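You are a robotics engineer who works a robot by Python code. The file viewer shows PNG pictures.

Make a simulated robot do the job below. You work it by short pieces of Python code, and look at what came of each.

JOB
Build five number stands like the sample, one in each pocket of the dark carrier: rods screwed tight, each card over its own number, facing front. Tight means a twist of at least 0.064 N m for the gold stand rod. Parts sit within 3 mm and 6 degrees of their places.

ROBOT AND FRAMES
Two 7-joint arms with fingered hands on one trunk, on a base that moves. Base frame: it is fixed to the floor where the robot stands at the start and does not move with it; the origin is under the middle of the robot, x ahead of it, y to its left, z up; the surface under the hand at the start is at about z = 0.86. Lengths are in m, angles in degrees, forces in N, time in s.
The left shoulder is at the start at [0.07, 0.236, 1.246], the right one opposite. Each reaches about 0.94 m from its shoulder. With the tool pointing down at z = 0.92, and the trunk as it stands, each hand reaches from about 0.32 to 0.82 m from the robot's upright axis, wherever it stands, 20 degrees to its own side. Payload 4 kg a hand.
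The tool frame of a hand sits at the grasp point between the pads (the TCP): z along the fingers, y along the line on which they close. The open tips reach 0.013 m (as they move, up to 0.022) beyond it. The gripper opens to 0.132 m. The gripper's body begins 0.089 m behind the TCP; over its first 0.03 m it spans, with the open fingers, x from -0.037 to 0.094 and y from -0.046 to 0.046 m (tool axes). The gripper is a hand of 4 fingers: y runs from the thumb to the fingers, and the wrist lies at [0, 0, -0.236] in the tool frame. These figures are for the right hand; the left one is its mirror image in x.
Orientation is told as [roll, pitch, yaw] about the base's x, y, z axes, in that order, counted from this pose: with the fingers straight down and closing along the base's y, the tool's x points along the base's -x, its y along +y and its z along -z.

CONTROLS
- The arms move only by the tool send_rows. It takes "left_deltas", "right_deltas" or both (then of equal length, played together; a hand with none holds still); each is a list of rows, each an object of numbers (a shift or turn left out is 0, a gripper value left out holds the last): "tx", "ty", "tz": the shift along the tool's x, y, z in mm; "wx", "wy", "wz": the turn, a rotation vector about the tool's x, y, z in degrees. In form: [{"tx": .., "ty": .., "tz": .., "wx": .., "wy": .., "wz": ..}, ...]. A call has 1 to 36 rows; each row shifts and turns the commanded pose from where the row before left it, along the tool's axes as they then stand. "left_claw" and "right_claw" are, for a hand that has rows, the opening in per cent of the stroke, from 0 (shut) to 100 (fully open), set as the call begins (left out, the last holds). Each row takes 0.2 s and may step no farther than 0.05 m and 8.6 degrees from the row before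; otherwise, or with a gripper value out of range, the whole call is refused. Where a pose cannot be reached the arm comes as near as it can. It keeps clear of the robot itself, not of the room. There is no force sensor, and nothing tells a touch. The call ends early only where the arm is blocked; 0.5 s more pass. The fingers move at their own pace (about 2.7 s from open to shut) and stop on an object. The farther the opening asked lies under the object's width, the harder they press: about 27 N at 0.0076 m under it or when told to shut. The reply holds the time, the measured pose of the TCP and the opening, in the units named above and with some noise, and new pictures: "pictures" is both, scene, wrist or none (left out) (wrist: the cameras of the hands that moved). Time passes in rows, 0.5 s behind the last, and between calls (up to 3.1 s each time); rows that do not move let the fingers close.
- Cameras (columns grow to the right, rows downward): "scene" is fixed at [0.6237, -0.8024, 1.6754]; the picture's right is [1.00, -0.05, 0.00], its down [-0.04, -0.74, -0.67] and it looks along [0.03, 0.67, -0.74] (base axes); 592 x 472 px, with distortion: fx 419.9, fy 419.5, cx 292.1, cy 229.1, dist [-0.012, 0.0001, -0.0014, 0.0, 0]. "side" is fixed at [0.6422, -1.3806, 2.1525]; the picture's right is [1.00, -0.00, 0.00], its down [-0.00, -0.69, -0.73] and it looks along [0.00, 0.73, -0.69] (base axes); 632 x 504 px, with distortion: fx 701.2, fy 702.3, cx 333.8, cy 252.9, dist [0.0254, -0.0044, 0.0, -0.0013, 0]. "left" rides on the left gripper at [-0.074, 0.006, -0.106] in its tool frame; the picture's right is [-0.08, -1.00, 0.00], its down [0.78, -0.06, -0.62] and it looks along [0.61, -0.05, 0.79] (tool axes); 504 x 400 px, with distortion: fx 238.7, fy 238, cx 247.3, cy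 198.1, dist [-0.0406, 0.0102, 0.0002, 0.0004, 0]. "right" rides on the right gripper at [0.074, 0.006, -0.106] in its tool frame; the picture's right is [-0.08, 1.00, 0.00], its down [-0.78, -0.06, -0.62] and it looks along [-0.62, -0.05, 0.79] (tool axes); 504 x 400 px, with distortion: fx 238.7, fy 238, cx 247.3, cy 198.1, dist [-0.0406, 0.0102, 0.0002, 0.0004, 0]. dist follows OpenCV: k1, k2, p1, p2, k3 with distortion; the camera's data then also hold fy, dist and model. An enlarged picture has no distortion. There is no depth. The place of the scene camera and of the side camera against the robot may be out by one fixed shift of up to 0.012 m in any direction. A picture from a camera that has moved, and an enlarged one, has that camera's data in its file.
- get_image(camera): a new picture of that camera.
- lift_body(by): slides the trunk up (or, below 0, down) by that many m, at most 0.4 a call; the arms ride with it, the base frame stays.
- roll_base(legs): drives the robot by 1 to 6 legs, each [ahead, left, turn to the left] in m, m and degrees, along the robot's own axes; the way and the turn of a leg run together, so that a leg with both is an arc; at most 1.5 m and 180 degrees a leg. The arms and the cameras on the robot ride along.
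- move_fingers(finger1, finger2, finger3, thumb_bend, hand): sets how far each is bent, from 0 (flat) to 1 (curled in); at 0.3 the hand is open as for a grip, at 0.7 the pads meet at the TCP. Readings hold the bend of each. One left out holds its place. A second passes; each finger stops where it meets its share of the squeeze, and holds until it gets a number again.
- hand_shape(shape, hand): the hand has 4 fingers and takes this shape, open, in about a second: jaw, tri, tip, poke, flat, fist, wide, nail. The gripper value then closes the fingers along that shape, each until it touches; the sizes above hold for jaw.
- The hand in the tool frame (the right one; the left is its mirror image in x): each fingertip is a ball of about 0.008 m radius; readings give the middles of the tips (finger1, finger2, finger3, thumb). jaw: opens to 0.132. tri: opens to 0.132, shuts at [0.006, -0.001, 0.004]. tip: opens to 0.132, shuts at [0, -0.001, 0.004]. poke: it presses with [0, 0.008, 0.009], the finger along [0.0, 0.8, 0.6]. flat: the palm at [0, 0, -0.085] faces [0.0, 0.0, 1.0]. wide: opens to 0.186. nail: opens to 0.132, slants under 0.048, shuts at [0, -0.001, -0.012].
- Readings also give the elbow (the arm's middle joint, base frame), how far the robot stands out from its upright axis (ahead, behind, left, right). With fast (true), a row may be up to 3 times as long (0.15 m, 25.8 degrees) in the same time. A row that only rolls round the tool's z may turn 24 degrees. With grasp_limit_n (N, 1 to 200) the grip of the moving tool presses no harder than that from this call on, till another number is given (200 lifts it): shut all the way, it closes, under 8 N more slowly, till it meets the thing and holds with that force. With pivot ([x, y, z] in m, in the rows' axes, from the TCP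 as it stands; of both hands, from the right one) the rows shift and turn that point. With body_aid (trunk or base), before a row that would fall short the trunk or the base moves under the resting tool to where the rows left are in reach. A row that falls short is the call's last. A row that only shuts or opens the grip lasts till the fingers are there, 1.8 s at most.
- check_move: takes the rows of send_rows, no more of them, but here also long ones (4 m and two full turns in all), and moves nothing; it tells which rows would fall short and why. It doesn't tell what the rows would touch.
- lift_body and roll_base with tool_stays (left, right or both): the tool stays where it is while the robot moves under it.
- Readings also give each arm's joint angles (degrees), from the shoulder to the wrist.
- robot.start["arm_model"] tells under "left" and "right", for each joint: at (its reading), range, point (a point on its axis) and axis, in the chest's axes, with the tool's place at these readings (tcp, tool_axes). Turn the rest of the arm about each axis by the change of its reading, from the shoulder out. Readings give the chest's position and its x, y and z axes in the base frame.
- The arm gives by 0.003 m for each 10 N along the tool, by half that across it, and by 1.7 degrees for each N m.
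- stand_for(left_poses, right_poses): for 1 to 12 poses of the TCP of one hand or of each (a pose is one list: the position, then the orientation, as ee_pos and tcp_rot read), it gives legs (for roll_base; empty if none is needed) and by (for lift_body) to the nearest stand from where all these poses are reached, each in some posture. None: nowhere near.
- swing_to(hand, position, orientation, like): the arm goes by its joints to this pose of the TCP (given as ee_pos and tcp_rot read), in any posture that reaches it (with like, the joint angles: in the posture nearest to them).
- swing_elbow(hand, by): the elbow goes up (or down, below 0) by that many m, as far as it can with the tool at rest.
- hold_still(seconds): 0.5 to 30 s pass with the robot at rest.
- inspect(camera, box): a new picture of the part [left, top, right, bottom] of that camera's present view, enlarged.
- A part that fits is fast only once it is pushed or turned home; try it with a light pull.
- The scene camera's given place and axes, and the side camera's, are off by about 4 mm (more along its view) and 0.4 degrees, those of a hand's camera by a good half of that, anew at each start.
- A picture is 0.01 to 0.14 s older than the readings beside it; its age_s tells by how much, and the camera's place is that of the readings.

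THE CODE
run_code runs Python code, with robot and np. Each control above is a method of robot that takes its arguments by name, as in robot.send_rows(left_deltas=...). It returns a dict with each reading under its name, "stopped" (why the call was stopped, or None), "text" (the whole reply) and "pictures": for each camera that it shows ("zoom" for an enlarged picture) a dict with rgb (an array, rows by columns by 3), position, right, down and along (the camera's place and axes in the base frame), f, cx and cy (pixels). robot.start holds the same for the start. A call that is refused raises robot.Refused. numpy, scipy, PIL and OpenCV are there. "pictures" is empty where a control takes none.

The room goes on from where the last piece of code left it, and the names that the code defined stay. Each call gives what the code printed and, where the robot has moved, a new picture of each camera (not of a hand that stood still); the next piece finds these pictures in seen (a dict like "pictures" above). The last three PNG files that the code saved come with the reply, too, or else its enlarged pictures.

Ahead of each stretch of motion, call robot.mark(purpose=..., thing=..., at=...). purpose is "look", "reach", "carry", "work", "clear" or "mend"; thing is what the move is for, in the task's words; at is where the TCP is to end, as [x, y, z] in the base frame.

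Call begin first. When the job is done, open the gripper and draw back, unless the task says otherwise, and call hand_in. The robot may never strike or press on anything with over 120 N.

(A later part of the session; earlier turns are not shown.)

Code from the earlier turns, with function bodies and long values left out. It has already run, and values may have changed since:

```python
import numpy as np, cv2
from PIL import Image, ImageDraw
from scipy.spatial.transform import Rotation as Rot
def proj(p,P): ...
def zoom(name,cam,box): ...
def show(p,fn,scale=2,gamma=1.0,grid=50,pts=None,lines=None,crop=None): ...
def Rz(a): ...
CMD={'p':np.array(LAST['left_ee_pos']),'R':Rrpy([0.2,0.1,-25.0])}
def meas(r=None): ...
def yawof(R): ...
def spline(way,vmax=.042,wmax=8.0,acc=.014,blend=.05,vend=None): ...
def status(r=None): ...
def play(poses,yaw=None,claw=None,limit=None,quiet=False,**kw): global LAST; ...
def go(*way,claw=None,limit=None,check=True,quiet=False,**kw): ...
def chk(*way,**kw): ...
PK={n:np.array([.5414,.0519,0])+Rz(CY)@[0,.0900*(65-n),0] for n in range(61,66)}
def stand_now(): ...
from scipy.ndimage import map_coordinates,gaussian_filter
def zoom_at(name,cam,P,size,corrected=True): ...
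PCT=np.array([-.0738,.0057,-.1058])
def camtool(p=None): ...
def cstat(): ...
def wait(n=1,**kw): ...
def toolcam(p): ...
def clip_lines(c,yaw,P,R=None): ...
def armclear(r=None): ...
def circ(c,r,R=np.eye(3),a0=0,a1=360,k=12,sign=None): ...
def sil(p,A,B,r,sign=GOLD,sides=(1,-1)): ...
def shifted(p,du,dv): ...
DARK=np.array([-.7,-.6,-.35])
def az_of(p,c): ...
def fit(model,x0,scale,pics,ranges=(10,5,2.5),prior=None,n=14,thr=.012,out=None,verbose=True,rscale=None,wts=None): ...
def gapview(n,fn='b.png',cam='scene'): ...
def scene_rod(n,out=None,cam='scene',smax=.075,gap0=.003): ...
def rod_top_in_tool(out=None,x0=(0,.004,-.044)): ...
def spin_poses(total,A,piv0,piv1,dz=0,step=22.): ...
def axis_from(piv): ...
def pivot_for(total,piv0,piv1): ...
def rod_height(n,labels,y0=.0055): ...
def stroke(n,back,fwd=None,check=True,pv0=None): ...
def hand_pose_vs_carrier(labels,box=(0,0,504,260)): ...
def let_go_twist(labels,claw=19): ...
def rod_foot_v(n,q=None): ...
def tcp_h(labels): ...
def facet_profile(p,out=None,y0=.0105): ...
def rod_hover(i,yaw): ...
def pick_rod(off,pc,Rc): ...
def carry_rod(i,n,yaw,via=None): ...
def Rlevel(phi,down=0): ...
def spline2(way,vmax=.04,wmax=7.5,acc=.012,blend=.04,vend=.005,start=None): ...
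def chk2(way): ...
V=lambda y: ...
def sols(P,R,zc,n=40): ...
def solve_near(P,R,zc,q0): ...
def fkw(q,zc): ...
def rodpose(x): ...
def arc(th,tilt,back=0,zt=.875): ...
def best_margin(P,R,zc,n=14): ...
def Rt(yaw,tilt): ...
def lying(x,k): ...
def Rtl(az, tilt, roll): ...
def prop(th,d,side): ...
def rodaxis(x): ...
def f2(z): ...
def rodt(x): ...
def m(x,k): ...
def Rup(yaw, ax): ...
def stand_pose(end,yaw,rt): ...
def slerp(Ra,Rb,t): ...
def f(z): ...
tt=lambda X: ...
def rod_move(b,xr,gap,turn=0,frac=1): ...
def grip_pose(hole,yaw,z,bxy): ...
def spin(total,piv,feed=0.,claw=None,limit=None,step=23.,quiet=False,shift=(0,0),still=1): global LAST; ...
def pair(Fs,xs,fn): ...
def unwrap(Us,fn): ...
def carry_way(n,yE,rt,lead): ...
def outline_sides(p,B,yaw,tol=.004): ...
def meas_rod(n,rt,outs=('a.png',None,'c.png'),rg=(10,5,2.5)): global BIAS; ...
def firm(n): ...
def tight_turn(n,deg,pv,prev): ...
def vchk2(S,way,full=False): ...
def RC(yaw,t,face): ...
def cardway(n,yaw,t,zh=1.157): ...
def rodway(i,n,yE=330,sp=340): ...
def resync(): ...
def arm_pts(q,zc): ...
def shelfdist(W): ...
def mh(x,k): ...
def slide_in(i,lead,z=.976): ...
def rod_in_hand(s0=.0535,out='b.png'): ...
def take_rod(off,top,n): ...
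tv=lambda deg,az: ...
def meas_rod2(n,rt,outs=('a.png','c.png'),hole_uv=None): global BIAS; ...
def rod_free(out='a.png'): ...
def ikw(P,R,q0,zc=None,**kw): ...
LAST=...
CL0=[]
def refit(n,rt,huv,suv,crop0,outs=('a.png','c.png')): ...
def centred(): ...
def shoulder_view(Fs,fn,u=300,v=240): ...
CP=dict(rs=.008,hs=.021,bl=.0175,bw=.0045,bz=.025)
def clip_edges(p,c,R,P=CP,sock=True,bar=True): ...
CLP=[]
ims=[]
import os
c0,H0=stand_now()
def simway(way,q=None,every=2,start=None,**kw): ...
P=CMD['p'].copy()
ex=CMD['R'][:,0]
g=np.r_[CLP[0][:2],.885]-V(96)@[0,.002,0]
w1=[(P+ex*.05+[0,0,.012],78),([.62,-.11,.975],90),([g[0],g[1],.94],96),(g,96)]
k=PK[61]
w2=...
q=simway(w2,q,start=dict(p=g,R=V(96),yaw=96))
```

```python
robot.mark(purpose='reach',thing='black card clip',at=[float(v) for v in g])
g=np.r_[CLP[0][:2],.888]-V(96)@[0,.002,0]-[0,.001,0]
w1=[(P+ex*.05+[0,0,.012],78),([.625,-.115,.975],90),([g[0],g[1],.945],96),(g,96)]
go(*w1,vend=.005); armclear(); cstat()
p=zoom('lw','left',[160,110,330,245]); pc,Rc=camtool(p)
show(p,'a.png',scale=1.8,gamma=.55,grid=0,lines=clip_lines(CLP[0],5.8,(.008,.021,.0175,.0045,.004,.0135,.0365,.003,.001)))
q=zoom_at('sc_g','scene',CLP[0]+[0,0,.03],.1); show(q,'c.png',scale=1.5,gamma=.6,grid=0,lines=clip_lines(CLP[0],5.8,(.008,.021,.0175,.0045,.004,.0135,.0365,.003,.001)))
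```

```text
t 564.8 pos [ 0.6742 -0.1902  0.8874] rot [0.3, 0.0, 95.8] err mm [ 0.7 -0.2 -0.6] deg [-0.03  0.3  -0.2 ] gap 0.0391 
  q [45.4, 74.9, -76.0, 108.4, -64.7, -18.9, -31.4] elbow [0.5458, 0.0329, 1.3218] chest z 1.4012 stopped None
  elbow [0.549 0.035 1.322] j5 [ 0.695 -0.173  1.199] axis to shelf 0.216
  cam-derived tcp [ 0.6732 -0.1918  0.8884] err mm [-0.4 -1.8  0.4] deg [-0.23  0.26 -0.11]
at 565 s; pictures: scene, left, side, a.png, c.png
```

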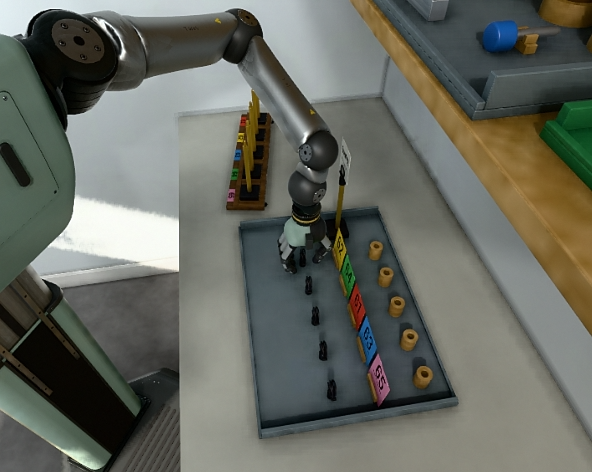

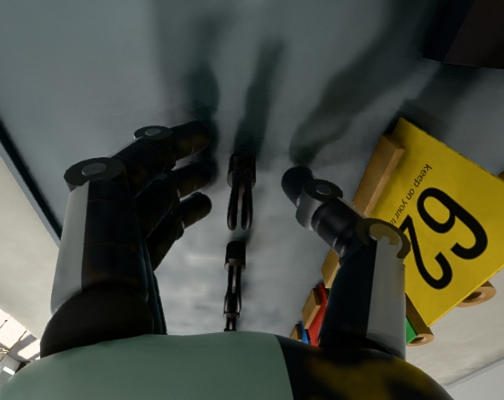

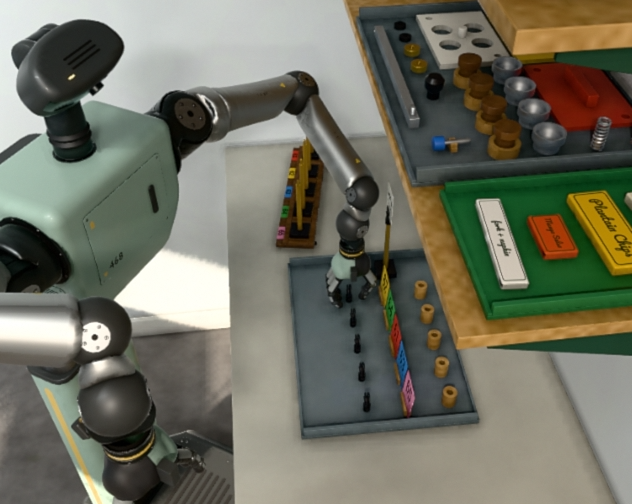

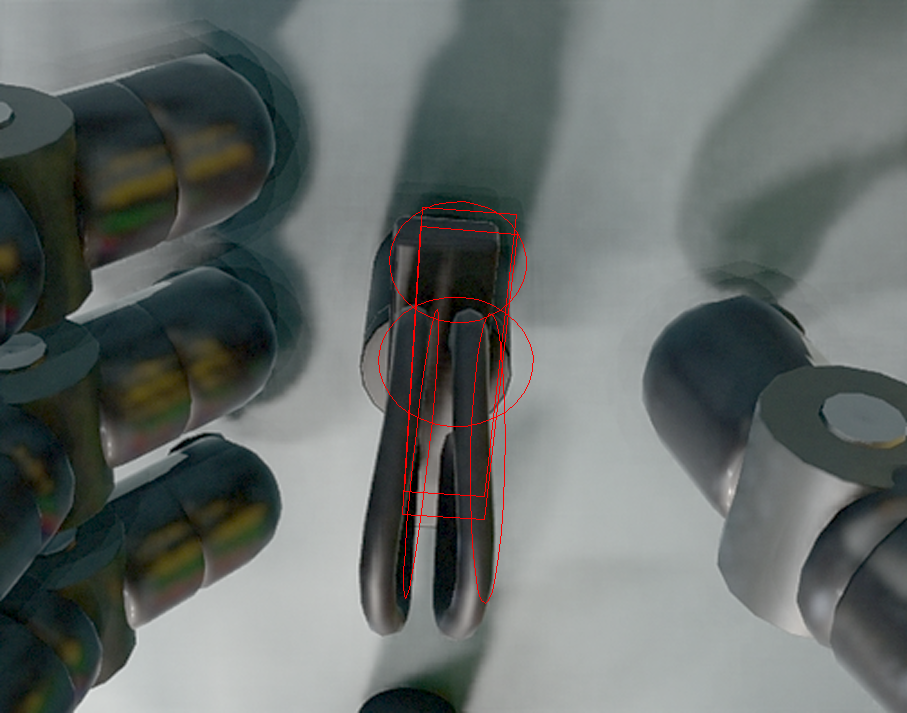

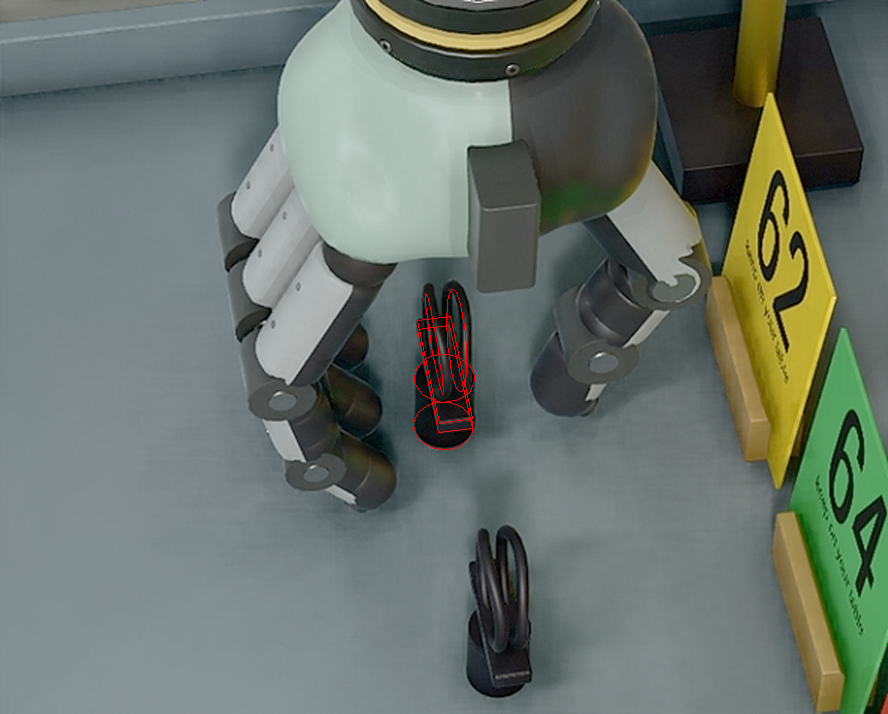

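```python
SH=np.array([.008,.0205,.0175,.0045,.021,.025,.0135,.0375,.003,4.,.0016])  # rs,hs,bl,bw,bz0,bz1,rr,rz,g0,phi,rt
def ring_pt(S,s,t):
    ph=np.radians(S[9]); return np.stack([s*(S[8]+S[6]*np.sin(t)*np.sin(ph)),S[6]*np.cos(t),S[7]+S[6]*np.sin(t)*np.cos(ph)],-1)
def clip_sdf(S,X):
    d=np.maximum(np.hypot(X[...,0],X[...,1])-S[0],np.maximum(-X[...,2],X[...,2]-S[1]))
    d=np.minimum(d,np.maximum.reduce([abs(X[...,0])-S[3],abs(X[...,1])-S[2],S[4]-X[...,2],X[...,2]-S[5]])); ph=np.radians(S[9])
    for s in(-1,1):
        Y=X-[s*S[8],0,S[7]]; u=np.array([s*np.sin(ph),0,np.cos(ph)]); n=np.array([np.cos(ph),0,-s*np.sin(ph)])
        d=np.minimum(d,np.hypot(np.hypot(Y@u,Y[...,1])-S[6],Y@n)-S[10])
    return d
def clip_cand(S,cam):
    """candidate outline pieces in the clip's frame, for a camera at cam: (A,B,inward,tag)"""
    E=[]; t=np.radians(np.linspace(-30,210,33))
    for s in(-1,1):
        Pc=ring_pt(S,s,t); T=ring_pt(S,s,t+1e-3)-Pc; Vv=cam-Pc; N=np.cross(T,Vv); N/=np.linalg.norm(N,axis=1)[:,None]
        for k in(1,-1):
            Q=Pc+k*N*S[10]
            E+=[(Q[i],Q[i+1],-k*(N[i]+N[i+1])/2,'ring') for i in range(len(t)-1)]
    p={'position':cam}; zs=np.linspace(.001,S[1]-.002,5)
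    for a,b in zip(zs[:-1],zs[1:]): E+=[(*e[:3],'sock') for e in sil(p,[0,0,a],[0,0,b],S[0])]
    az=np.degrees(np.arctan2(cam[1],cam[0]))
    E+=[(*e[:3],'foot') for e in circ([0,0,.0003],S[0]-.0002,Rz(az),-80,80,8,DARK)]
    for z in(S[4]+.0003,S[5]-.0003):
        Q=np.array([[-S[3],S[2],z],[S[3],S[2],z],[S[3],-S[2],z],[-S[3],-S[2],z]])
        for i in range(4):
            a,b=Q[i],Q[(i+1)%4]; m=(a+b)/2; ins=-m*[1,1,0]; ins/=np.linalg.norm(ins); ins=ins+[0,0,1. if z<S[4]+.001 else -1.]; nn=2 if i%2==0 else 6
            E+=[(a+(b-a)*(.08+.84*j/nn),a+(b-a)*(.08+.84*(j+1)/nn),ins/np.linalg.norm(ins),'bar') for j in range(nn)]
    return E
def clip_vis(S,cam,E):
    M=np.array([(e[0]+e[1])/2 for e in E]); I=np.array([e[2] for e in E]); Tn=np.array([e[1]-e[0] for e in E]); D=M-cam; D/=np.linalg.norm(D,axis=1)[:,None]
    N=np.cross(Tn,D); ln=np.linalg.norm(N,axis=1)/np.linalg.norm(Tn,axis=1); N/=np.linalg.norm(N,axis=1)[:,None]; N*=-np.sign((N*I).sum(1))[:,None]
    X=(M+N*.0006)[:,None]+D[:,None]*np.arange(-.06,.06,.0005)[None,:,None]
    return (clip_sdf(S,X).min(1)>.0002)&(ln>.25)
def clip_model(p,c,R,S,vis=None,keep=None):
    cam=R.T@(np.array(p['position'])-c); E=clip_cand(S,cam)
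    if vis is None: return np.array([bool(v) and(keep is None or keep(e)) for e,v in zip(E,clip_vis(S,cam,E))])
    return [(c+R@e[0],c+R@e[1],R@e[2],DARK) for e,v in zip(E,vis) if v]
pics=[CL0[0],CL0[1],p,CL0[4]]; cs=[CLP[0],CLP[1],CLP[0]+[-.002,-.0005,0],CLP[4]]
S=SH.copy(); xs=np.r_[S,np.zeros(8)]; sc=np.r_[[.001]*9,1,.001,[.001]*8]
for rg in((9,5),(4,2)):
    cc=lambda x,k:cs[k]+[x[11+2*k],x[12+2*k],0]
    vis=[clip_model(pics[k],cc(xs,k),Rz(5.8),xs[:11]) for k in range(4)]
    xs=fit(lambda x,k:(pics[k],clip_model(pics[k],cc(x,k),Rz(5.8),x[:11],vis[k])),xs,sc,pics,ranges=rg,n=3,prior=np.r_[[.001]*9,3,.001,[.005]*8],out=['b.png',None,'a.png','c.png'])
    print((xs/sc).round(2))
```

```text
fit: n [(269, 273), (258, 267), (189, 195), (218, 276)] median px [np.float64(0.92), np.float64(0.73), np.float64(0.98), np.float64(1.14)]
[ 7.97 20.5  17.79  4.94 20.98 25.07 13.79 37.75  2.31  6.77  1.48  0.38 -0.02 -0.2  -0.46  0.07 -1.14 -0.    0.49]
  fit: n [(222, 264), (244, 270), (138, 174), (152, 258)] median px [np.float64(0.59), np.float64(0.55), np.float64(0.42), np.float64(0.61)]
[ 7.93 20.5  17.67  4.94 20.87 24.85 13.93 37.62  1.87  8.83  1.5   0.43 -0.09 -0.16 -0.54  0.06 -0.96 -0.03  0.43]
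at 565 s; pictures: b.png, a.png, c.png
```

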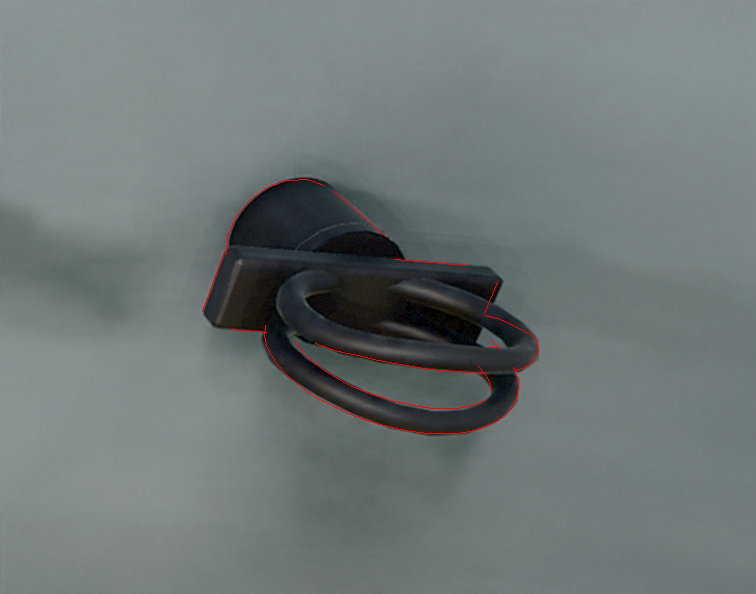

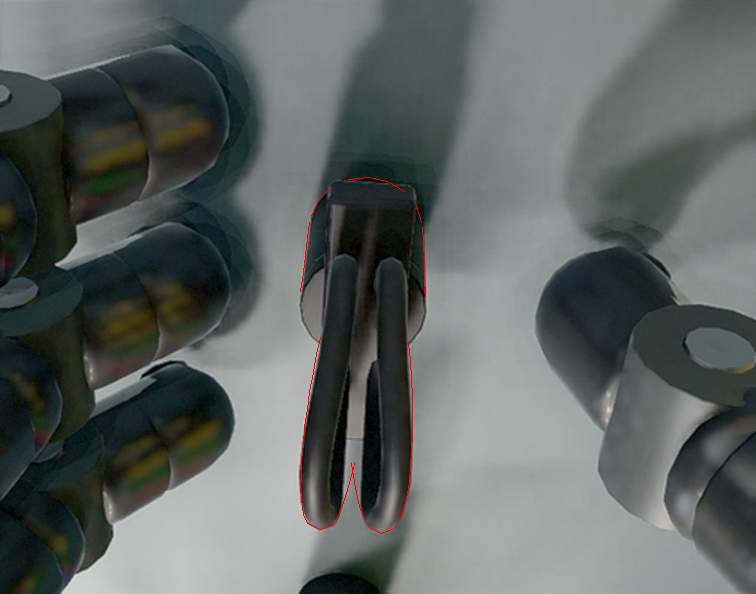

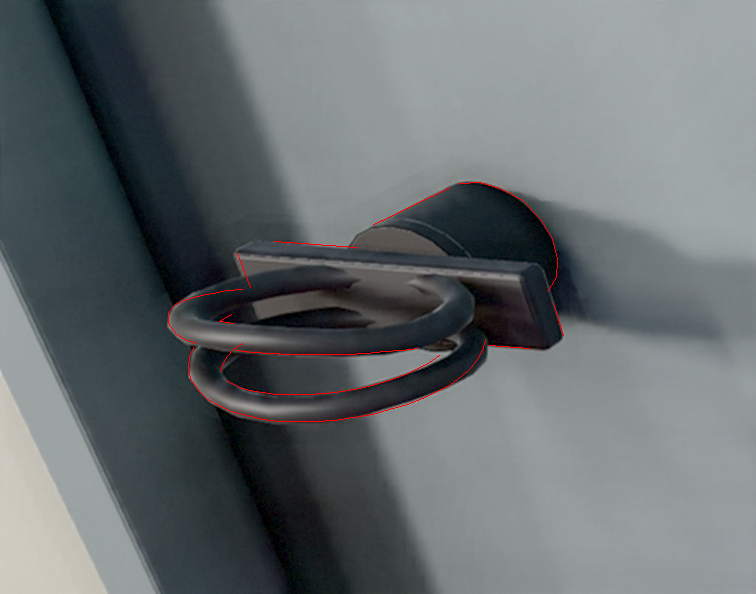

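```python
def ring_pt(S,s,t): return np.stack([s*(S[8]+S[9]*np.maximum(np.sin(t),0)**3),S[6]*np.cos(t),S[7]+S[6]*np.sin(t)],-1)
def clip_sdf(S,X):
    d=np.maximum(np.hypot(X[...,0],X[...,1])-S[0],np.maximum(-X[...,2],X[...,2]-S[1]))
    d=np.minimum(d,np.maximum.reduce([abs(X[...,0])-S[3],abs(X[...,1])-S[2],S[4]-X[...,2],X[...,2]-S[5]]))
    r=np.hypot(X[...,1],X[...,2]-S[7])+1e-9; g=S[8]+S[9]*np.maximum((X[...,2]-S[7])/r,0)**3
    return np.minimum(d,np.hypot(r-S[6],abs(X[...,0])-g)-S[10])
xs=np.r_[.00795,.0205,.0177,.0049,.021,.025,.0139,.0376,.0025,.0013,.0015,xs[11:]]; sc=np.r_[[.001]*19]
for rg in((5,3),(3,2)):
    vis=[clip_model(pics[k],cc(xs,k),Rz(5.8),xs[:11]) for k in range(4)]
    xs=fit(lambda x,k:(pics[k],clip_model(pics[k],cc(x,k),Rz(5.8),x[:11],vis[k])),xs,sc,pics,ranges=rg,n=3,prior=np.r_[[.001]*11,[.005]*8],out=['b.png',None,'a.png',None])
    print((xs/sc).round(2))
SH=xs[:11].copy()
RB=np.array([[0,1.,0],[1,0,0],[0,0,-1]])   # clip axes in the tool frame: clip x = tool y, clip z = -tool z
def clip_tool(x0,prior,out='a.png',rgs=((14,8,4),(4,2)),box=[175,115,315,226],keep=None):
    p=zoom('lw','left',box); q=toolcam(p); x=np.array(x0,float); pose=lambda x:(x[:3],Rot.from_rotvec(np.radians(x[3:6])).as_matrix()@RB)
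    for rg in rgs:
        vis=clip_model(q,*pose(x),SH,keep=keep); xi=x.copy()
        x=fit(lambda x,k:(q,clip_model(q,*pose(x),SH,vis)),xi,[.001]*3+[1]*3,[p],ranges=rg,n=3,prior=prior,out=out,verbose=False)
    print('clip foot in tool mm',(x[:3]*1000).round(1),'turn',x[3:].round(1)); return x,pose(x)
x,_=clip_tool([0,.004,.0225,0,0,0],[.005,.005,.005,.3,.3,3],out='c.png')
```

```text
fit: n [(262, 267), (247, 252), (187, 192), (227, 276)] median px [np.float64(0.25), np.float64(0.27), np.float64(0.28), np.float64(0.33)]
[ 7.89 20.5  17.9   5.1  21.43 24.71 13.88 37.8   2.58  1.61  1.45  0.34 -0.13 -0.22 -0.52 -0.   -0.76 -0.04  0.4 ]
  fit: n [(268, 279), (247, 258), (181, 192), (187, 279)] median px [np.float64(0.24), np.float64(0.29), np.float64(0.25), np.float64(0.27)]
[ 7.87 20.5  17.84  5.03 21.37 24.81 13.88 37.84  2.59  1.59  1.45  0.32 -0.16 -0.24 -0.54 -0.01 -0.72 -0.06  0.38]
clip foot in tool mm [-1.7  3.3 23. ] turn [ 0.4 -0.   0.1]
at 565 s; pictures: b.png, a.png, c.png
```

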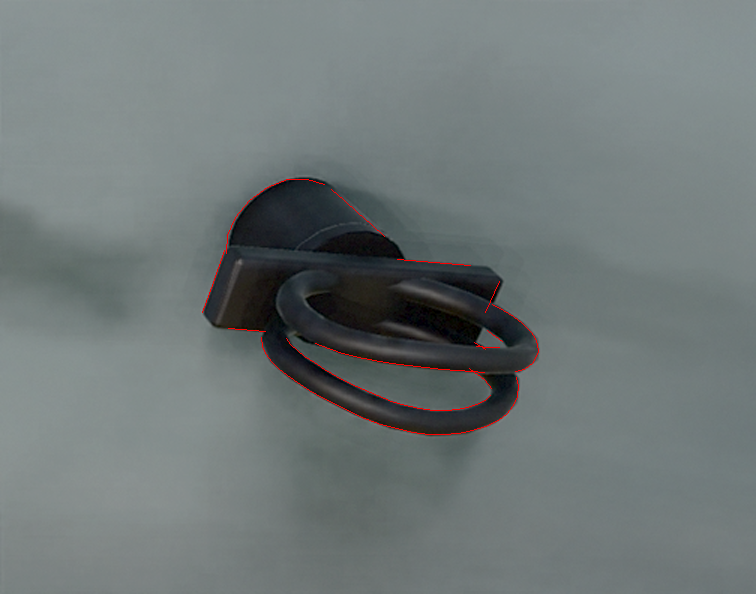

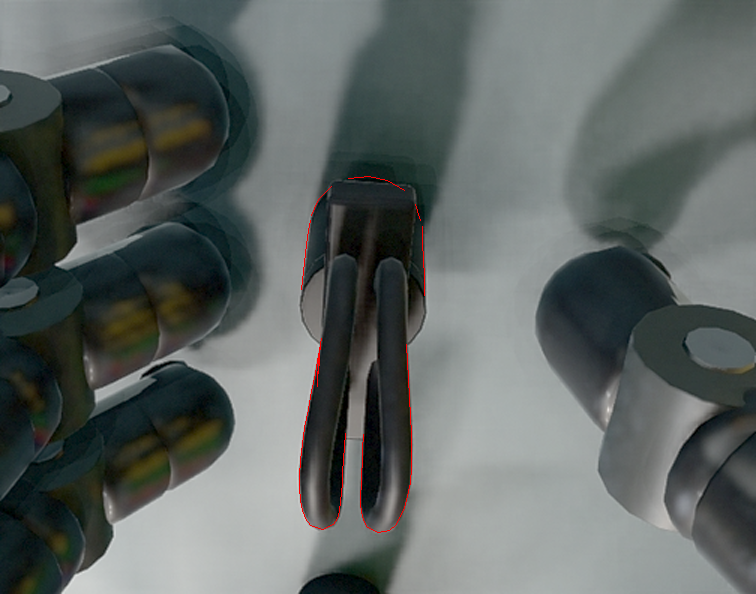

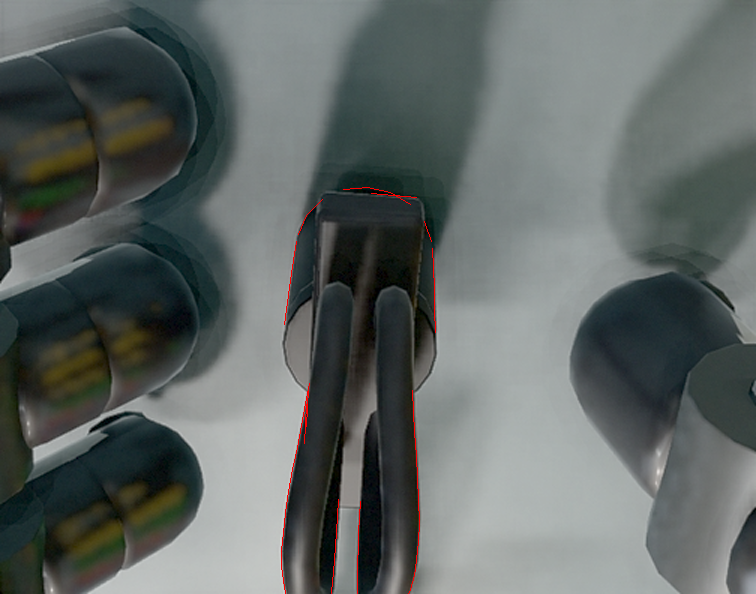

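```python
BOXC=[175,130,315,241]
x,_=clip_tool(x,[.005,.005,.005,.3,.3,3],out=None,box=BOXC)
P=CMD['p']+CMD['R']@[x[0],x[1]-.0025,x[2]-.0198]
play([(P,CMD['R'])],quiet=True); wait(2,claw=6,limit=27); print(LAST['left_fingertips'])
x,cp=clip_tool([0,.0025,.0198,0,0,0],[.001,.005,.002,8,2,4],out='a.png',box=BOXC)
q=zoom_at('sc_g','scene',CLP[0]+[0,0,.03],.1); show(q,'c.png',scale=1.5,gamma=.6,grid=0)
```

```text
clip foot in tool mm [-1.8  3.3 22.9] turn [ 0.4 -0.   0. ]
t 567.0 pos [ 0.6752 -0.1879  0.8851] rot [0.1, 0.2, 95.9] err mm [2.6 0.4 0.2] deg [-0.21  0.08 -0.1 ] gap 0.0089 
  q [45.0, 75.2, -76.1, 108.0, -63.9, -18.9, -32.1] elbow [0.5474, 0.035, 1.325] chest z 1.4013 stopped None
[[-0.0228, 0.0031, 0.0019], [-0.0003, 0.0176, 0.006], [0.0233, 0.0049, 0.0019], [-0.0008, -0.0084, 0.0013]]
clip foot in tool mm [ 0.7  3.2 17.6] turn [ -1.3 -10.2  -6.6]
at 567 s; pictures: scene, left, side, a.png, c.png
```

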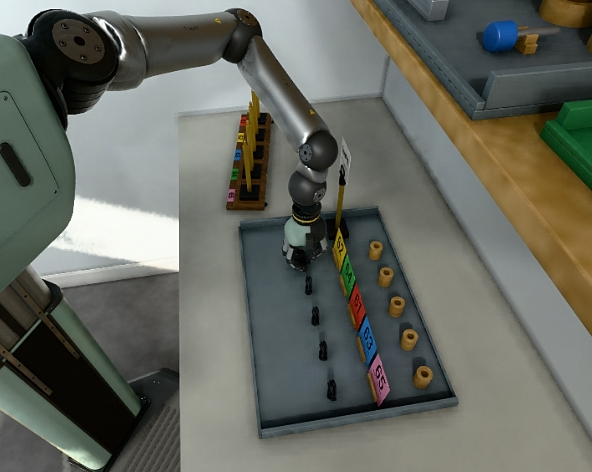

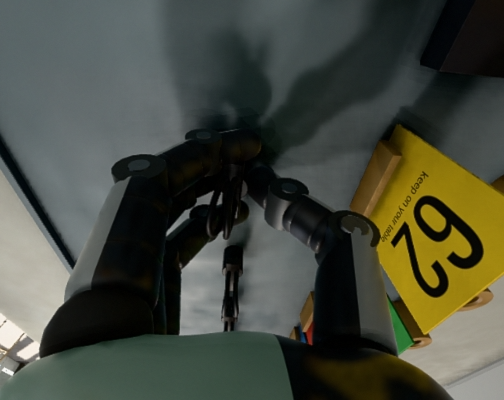

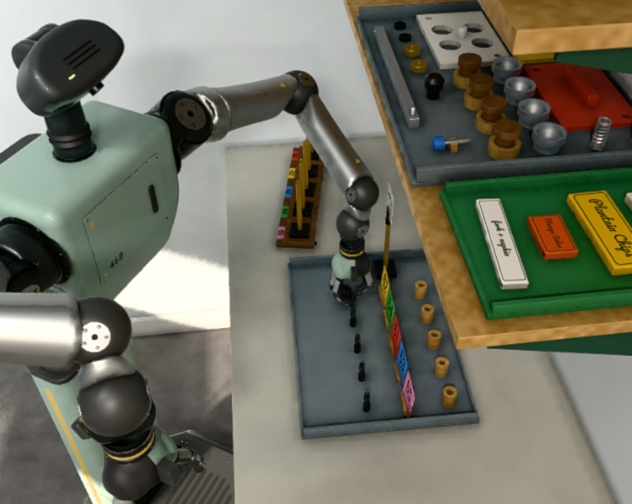

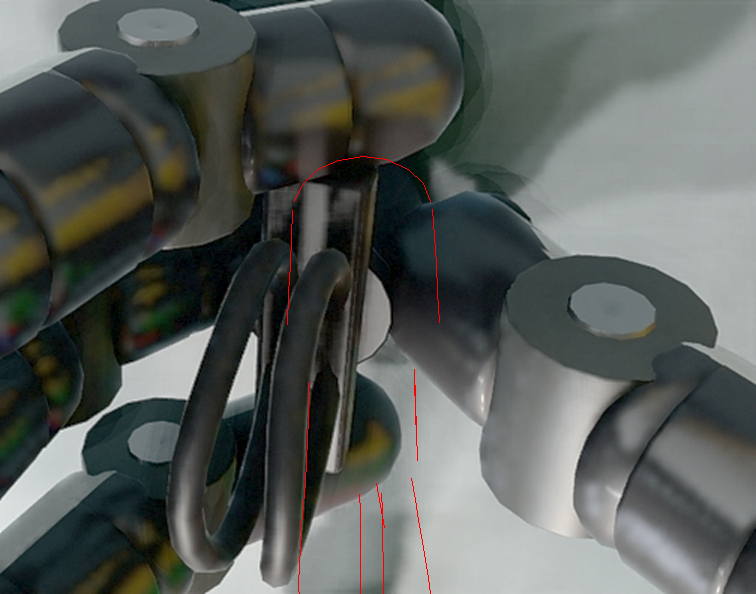

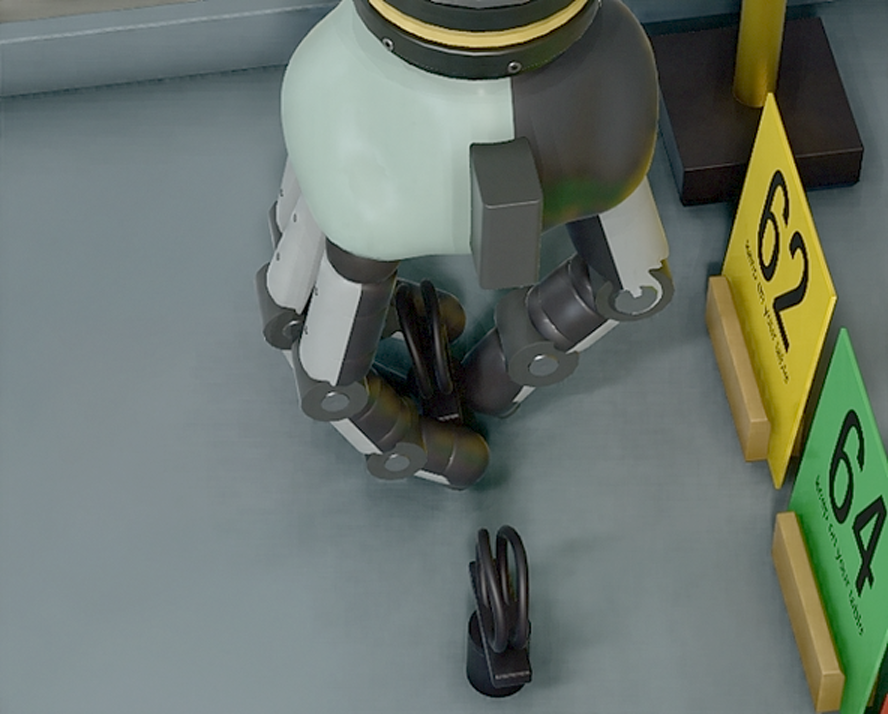

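```python
def clip_grid(p,z0=.0198,ys=np.arange(-.001,.0081,.001),ls=np.arange(-24,31,2.),zs=(-.002,0,.002)):
    q=toolcam(p); im=cv2.GaussianBlur(p['rgb'].astype(np.float32).mean(2),(0,0),1.2); im=np.log(im+8); res=[]
    for l in ls:
        R=Rot.from_rotvec([np.radians(l),0,0]).as_matrix()@RB; c=np.array([0,.003,.006])-R[:,2]*(z0-.006)
        E=clip_model(q,c,R,SH,clip_model(q,c,R,SH,keep=lambda e:e[3]=='ring')); M=np.array([(e[0]+e[1])/2 for e in E]); I=np.array([e[2] for e in E])
        for y in ys:
            for dz in zs:
                d=np.array([0,y-.003,0])-R[:,2]*dz; a=proj(q,M+d+I*.0003); b=proj(q,M+d-I*.0003)
                s=np.clip(map_coordinates(im,[b[:,1],b[:,0]],order=1,mode='nearest')-map_coordinates(im,[a[:,1],a[:,0]],order=1,mode='nearest'),-.3,.8).sum()
                res.append((s,l,y,dz,c+d))
    res.sort(key=lambda r:-r[0]); s,l,y,dz,c=res[0]; return np.r_[c,l,0,0]
def clip_held(out='a.png',z0=.0198):
    p=zoom('lw','left',BOXC); x0=clip_grid(p,z0); x,cp=clip_tool(x0,[.0008,.003,.002,5,1.5,4],out=out,box=BOXC,rgs=((8,4),(3,2)),keep=lambda e:e[3]=='ring')
    print('  axis at pinch',((cp[0]+cp[1][:,2]*(cp[0][2]-.006))*1000).round(1)); return x,cp
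x,cp=clip_held(); r=robot.get_image(camera='left'); print(r.get('left_fingertips'),r.get('clock'))
```

```text
clip foot in tool mm [-0.4 -5.8 15.1] turn [29.4  1.2  1.3]
  axis at pinch [-0.6 -1.3  7.2]
None None
at 567 s; pictures: a.png
```

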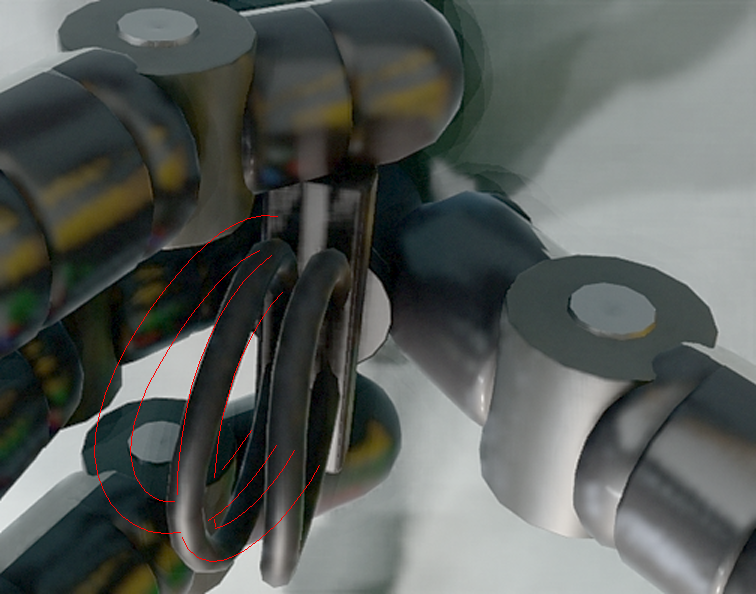

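```python
def clip_init(l,y,z0=.0198):
    R=Rot.from_rotvec([np.radians(l),0,0]).as_matrix()@RB; return np.r_[np.array([0,y,.006])-R[:,2]*(z0-.006),l,0,0]
x,cp=clip_tool(clip_init(10,.0062,.0185),[.0008,.003,.002,5,1.5,4],out='a.png',box=BOXC,rgs=((10,5),(3,2)),keep=lambda e:e[3]=='ring')
```

```text
clip foot in tool mm [ 1.5  3.7 20.4] turn [10.5 -1.1  1.1]
at 567 s; pictures: a.png
```

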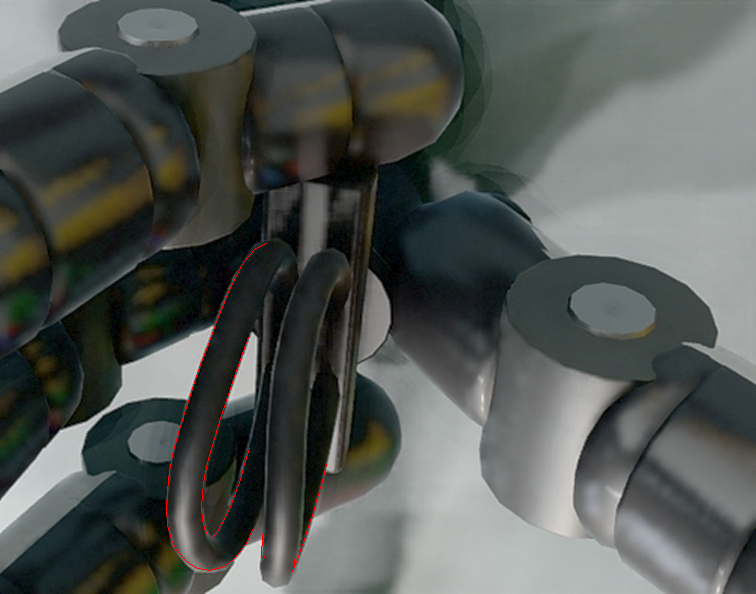

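```python
k=PK[61]; P=CMD['p'].copy()
robot.mark(purpose='carry',thing='black card clip',at=[float(k[0]),float(k[1]),1.063])
def tilt_for(yaw,ax):
    return np.degrees(Rot.from_matrix(Rup(yaw,ax)@V(yaw).T).as_rotvec())
ax=cp[1][:,2]; Tt=tilt_for(266.2,ax); print(Tt)
E=np.r_[k[:2],1.088]-Rup(266.2,ax)@cp[0]-[0,.075,0]
w2=[([P[0],P[1],.95],96),([.61,-.08,1.05],140),([.555,.04,1.11],185,Tt*.4),([E[0],E[1]-.04,1.112],255,Tt),(E,266.2,Tt)]
q=simway(w2,every=5)
go(*w2); armclear()
x,cp=clip_tool(x,[.0008,.003,.002,5,1.5,4],out='a.png',box=BOXC,rgs=((10,5),(3,2)),keep=lambda e:e[3]=='ring'); print(LAST['left_fingertips']); print({k_:v for k_,v in LAST.items() if 'out' in k_ or 'base' in k_})
```

```text
[  0.3107 -10.6036   0.    ]
[ 0.673 -0.188  0.899] elbow [0.55 0.04 1.32] 0.216 [ 46.  75. -75. 110. -67. -19. -30.] 0.0
[ 0.63  -0.115  1.018] elbow [0.47 0.1  1.42] 0.171 [ 52.  98. -70. 128. -73.  -7.   1.] 0.0
[ 0.579 -0.012  1.084] elbow [0.33 0.11 1.5 ] 0.151 [ 56. 124. -74. 133. -67.   3.  23.] 0.0
[0.556 0.113 1.111] elbow [0.25 0.1  1.51] 0.16 [ 61. 137. -82. 119. -63.  10.  38.] 0.0
[0.557 0.258 1.112] elbow [0.27 0.11 1.49] 0.155 [ 65. 133. -88.  90. -63.  18.  52.] 0.0
[0.558 0.335 1.107] elbow [0.31 0.12 1.47] 0.148 [ 66. 125. -91.  67. -65.  25.  60.] 0.0
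rows 25 min shelf 0.148
t 572.5 pos [0.5586 0.3375 1.1073] rot [10.4, 1.1, -93.6] err mm [ 0.8  2.7 -0. ] deg [0.1  0.15 0.11] gap 0.0078 
  q [67.4, 124.4, -91.6, 65.3, -66.2, 24.9, 58.3] elbow [0.3112, 0.1174, 1.4671] chest z 1.4002 stopped None
  elbow [0.311 0.12  1.464] j5 [0.515 0.308 1.412] axis to shelf 0.147
clip foot in tool mm [ 0.5  4.  13.2] turn [10.   0.8  1.7]
[[-0.0241, 0.0101, 0.0056], [-0.0003, 0.0156, 0.0063], [0.0231, 0.0106, 0.0046], [-0.0001, -0.0135, 0.004]]
{"left joints allow a turn about the tool's z of": [330.0, -120.0], 'stands out': [0.487, 0.288, 0.89, 0.568]}
at 573 s; pictures: scene, left, side, a.png
```

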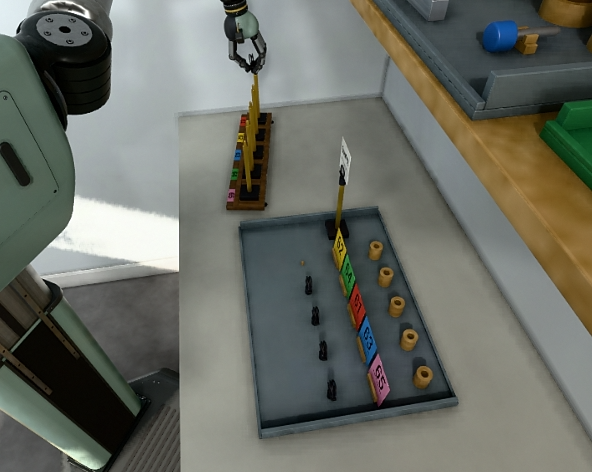

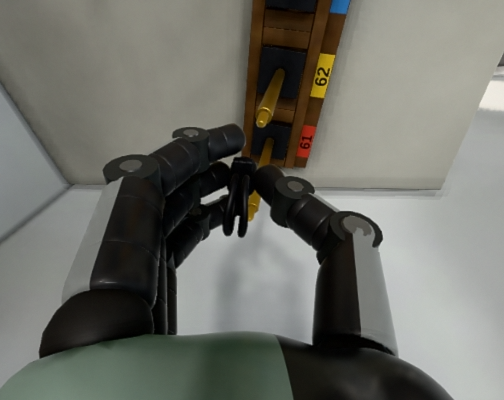

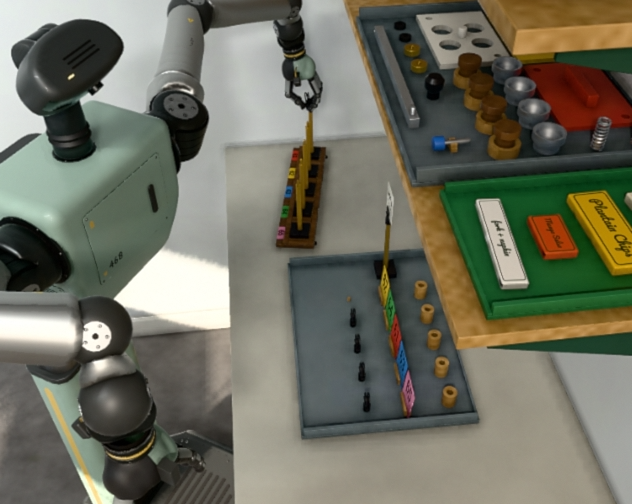

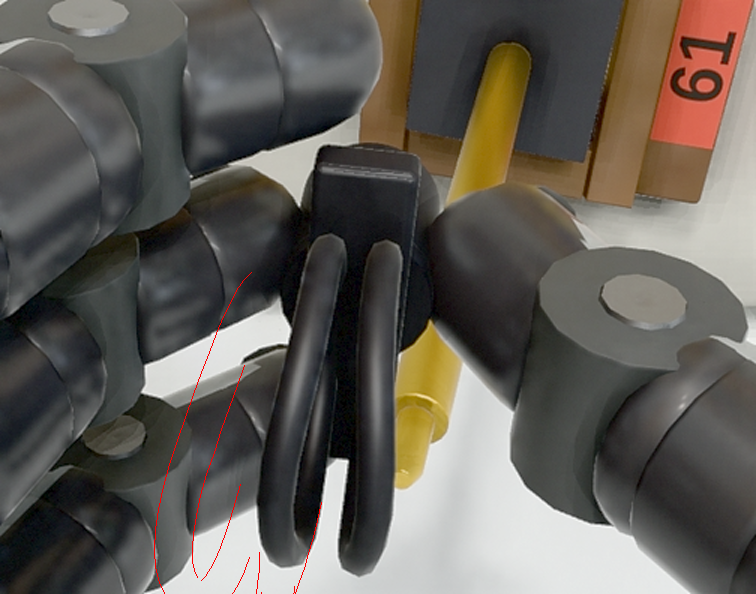

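```python
def clip_held(l=1.5,y=.002,z0=.0198,out='a.png'):
    x,cp=clip_tool(clip_init(l,y,z0),[.0008,.003,.002,5,1.5,4],out=out,box=BOXC,rgs=((12,6),(3,2)),keep=lambda e:e[3] in('ring',))
    return x,cp
x,cp=clip_held()
H=stand_now()[1]; d=Rz(-H)@[0,.075,0]; print(H,d)
c_before=np.array(LAST['chest position']); p_before,R_before=meas(LAST)
LAST=robot.roll_base(legs=[[float(d[0]),float(d[1]),0]]); print(LAST['stopped'],LAST['clock'],np.array(LAST['chest position'])-c_before,stand_now())
def resync2():
    ps=[camtool() for _ in range(4)]; CMD['p']=np.mean([a[0] for a in ps],0); CMD['R']=Rot.from_matrix([a[1] for a in ps]).mean().as_matrix(); print('tcp',CMD['p'])
resync2(); status(); c0,H0=stand_now()
```

```text
clip foot in tool mm [ 0.1 -0.7 18.4] turn [3.4 1.5 0.5]
-25.017239607146873 [-0.0317  0.068   0.    ]
None 574.1 [-0.0009  0.08   -0.0004] (array([ 0.1646, -0.3289,  1.3998]), np.float64(-25.01204746652921))
tcp [0.559  0.4147 1.1047]
t 574.1 pos [0.5574 0.4158 1.1046] rot [10.3, 0.9, -93.6] err mm [-1.6  1.1 -0.1] deg [ 0.08  0.17 -0.01] gap 0.0072 
  q [67.4, 124.4, -91.7, 65.3, -66.2, 24.8, 58.3] elbow [0.3104, 0.1924, 1.4648] chest z 1.3998 stopped None
at 574 s; pictures: scene, right, left, side, a.png
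```

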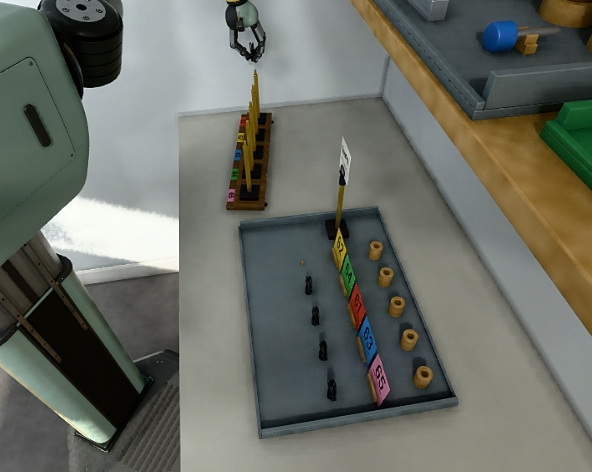

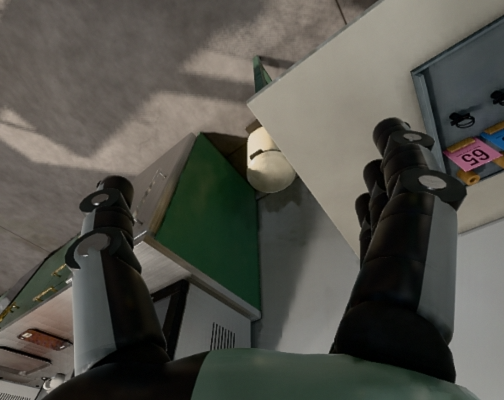

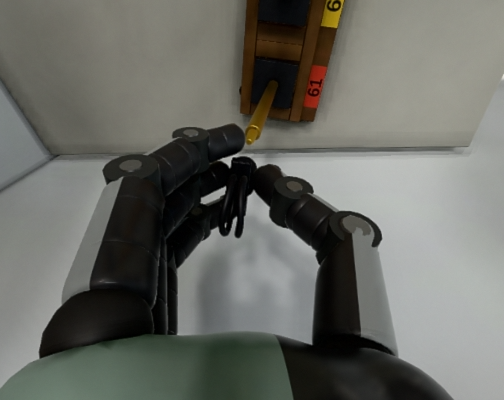

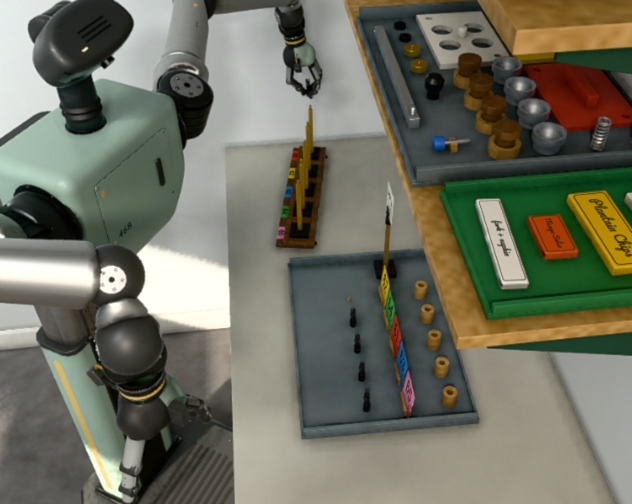

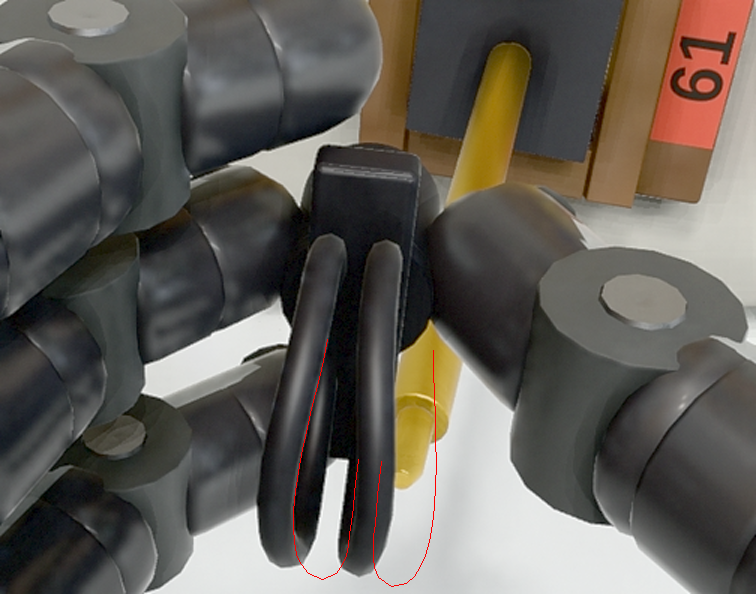

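```python
def clip_front(cam,S=SH):
    """outline pieces that are not hidden by the clip itself (may lie in front of other parts of it)"""
    E=[e for e in clip_cand(S,cam) if e[3] in('ring','bar','sock')]
    M=np.array([(e[0]+e[1])/2 for e in E]); I=np.array([e[2] for e in E]); D=M-cam; D/=np.linalg.norm(D,axis=1)[:,None]
    X=(M-I*.0005)[:,None]+D[:,None]*np.arange(-.06,.0021,.0005)[None,:,None]
    Tn=np.array([e[1]-e[0] for e in E]); ln=np.linalg.norm(np.cross(Tn,D),axis=1)/np.linalg.norm(Tn,axis=1)
    return (clip_sdf(S,X).min(1)>.0001)&(ln>.25)
def clip_E(c,R,vis=None):
    cam=R.T@(PCT-c)
    if vis is None: return clip_front(cam)
    E=[e for e in clip_cand(SH,cam) if e[3] in('ring','bar','sock')]
    return [(c+R@e[0],c+R@e[1],R@e[2]) for e,v in zip(E,vis) if v]
def cpose(x): return np.array(x[:3]),Rot.from_rotvec(np.radians(x[3:6])).as_matrix()@RB
def clip_held(z0=.0198,out='a.png',ls=np.arange(-8,21,1.5)):
    from scipy.optimize import minimize
    p=zoom('lw','left',BOXC); q=toolcam(p); g=np.log(cv2.GaussianBlur(p['rgb'].astype(np.float32).mean(2),(0,0),1.0)+6)
    gy,gx=np.gradient(g); best=[]
    def score(M,T):
        a=proj(q,M); t=proj(q,M+T*.01)-a; L=np.linalg.norm(t,axis=1); t/=L[:,None]; cc_=[a[:,1],a[:,0]]
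        e=abs(map_coordinates(gx,cc_,order=1,mode='nearest')*t[:,1]-map_coordinates(gy,cc_,order=1,mode='nearest')*t[:,0])
        return (np.minimum(e,.16)*L).sum()/L.sum()
    for l in ls:
        c,R=cpose(clip_init(l,.003,z0)); E=clip_E(c,R,clip_E(c,R)); M=np.array([(e[0]+e[1])/2 for e in E]); T=np.array([e[1]-e[0] for e in E])
        for y in np.arange(-.001,.0085,.0003):
            for dz in(-.002,-.001,0,.001,.002): best.append((score(M+[0,y-.003,0]-R[:,2]*dz,T),l,y,dz))
    best.sort(reverse=True); _,l,y,dz=best[0]; x0=clip_init(l,y,z0+dz); c,R=cpose(x0); E=clip_E(c,R,clip_E(c,R))
    Ml=(np.array([e[0]+(e[1]-e[0])*f for e in E for f in(.25,.75)])-c)@R; Tl=np.array([e[1]-e[0] for e in E for f in(0,1)])@R; sc=np.array([.0005,.0003,.0005,1,1,1.5])
    def f(z):
        x=x0+z*sc; c,R=cpose(x); px=(c+R[:,2]*(c[2]-.006))[0]
        return -score(c+Ml@R.T,Tl@R.T)*100+.08*(px/.001)**2+.05*(x[4]/2)**2
    z=minimize(f,np.zeros(6),method='Nelder-Mead',options=dict(initial_simplex=np.vstack([np.zeros(6),np.eye(6)]),maxfev=900)).x; x=x0+z*sc; c,R=cpose(x)
    if out: show(q,out,scale=1.5,gamma=.55,grid=0,lines=[np.array(e[:2]) for e in clip_E(c,R,clip_E(c,R))])
    print('clip foot in tool mm',(x[:3]*1000).round(1),'turn',x[3:].round(1),'axis at pinch',((c+R[:,2]*(c[2]-.006))*1000).round(1),'score',round(-f(z),1)); return x,(c,R)
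x,cp=clip_held(); print(LAST['left_fingertips'])
q=zoom_at('sc_g','scene',[*PK[61][:2],1.085],.1); show(q,'c.png',scale=1.5,gamma=.6,grid=0)
p=zoom('lb2','left',[205,85,305,165]); show(p,'b.png',scale=1.5,gamma=.6,grid=0)
```

```text
clip foot in tool mm [-0.1  2.2 20.5] turn [ 5.5 -0.7  1.6] axis at pinch [0.  3.6 6.1] score 12.8
[[-0.0241, 0.0101, 0.0056], [0.0, 0.0159, 0.0072], [0.0221, 0.0098, 0.005], [-0.0002, -0.0122, 0.0031]]
at 574 s; pictures: a.png, c.png, b.png
```

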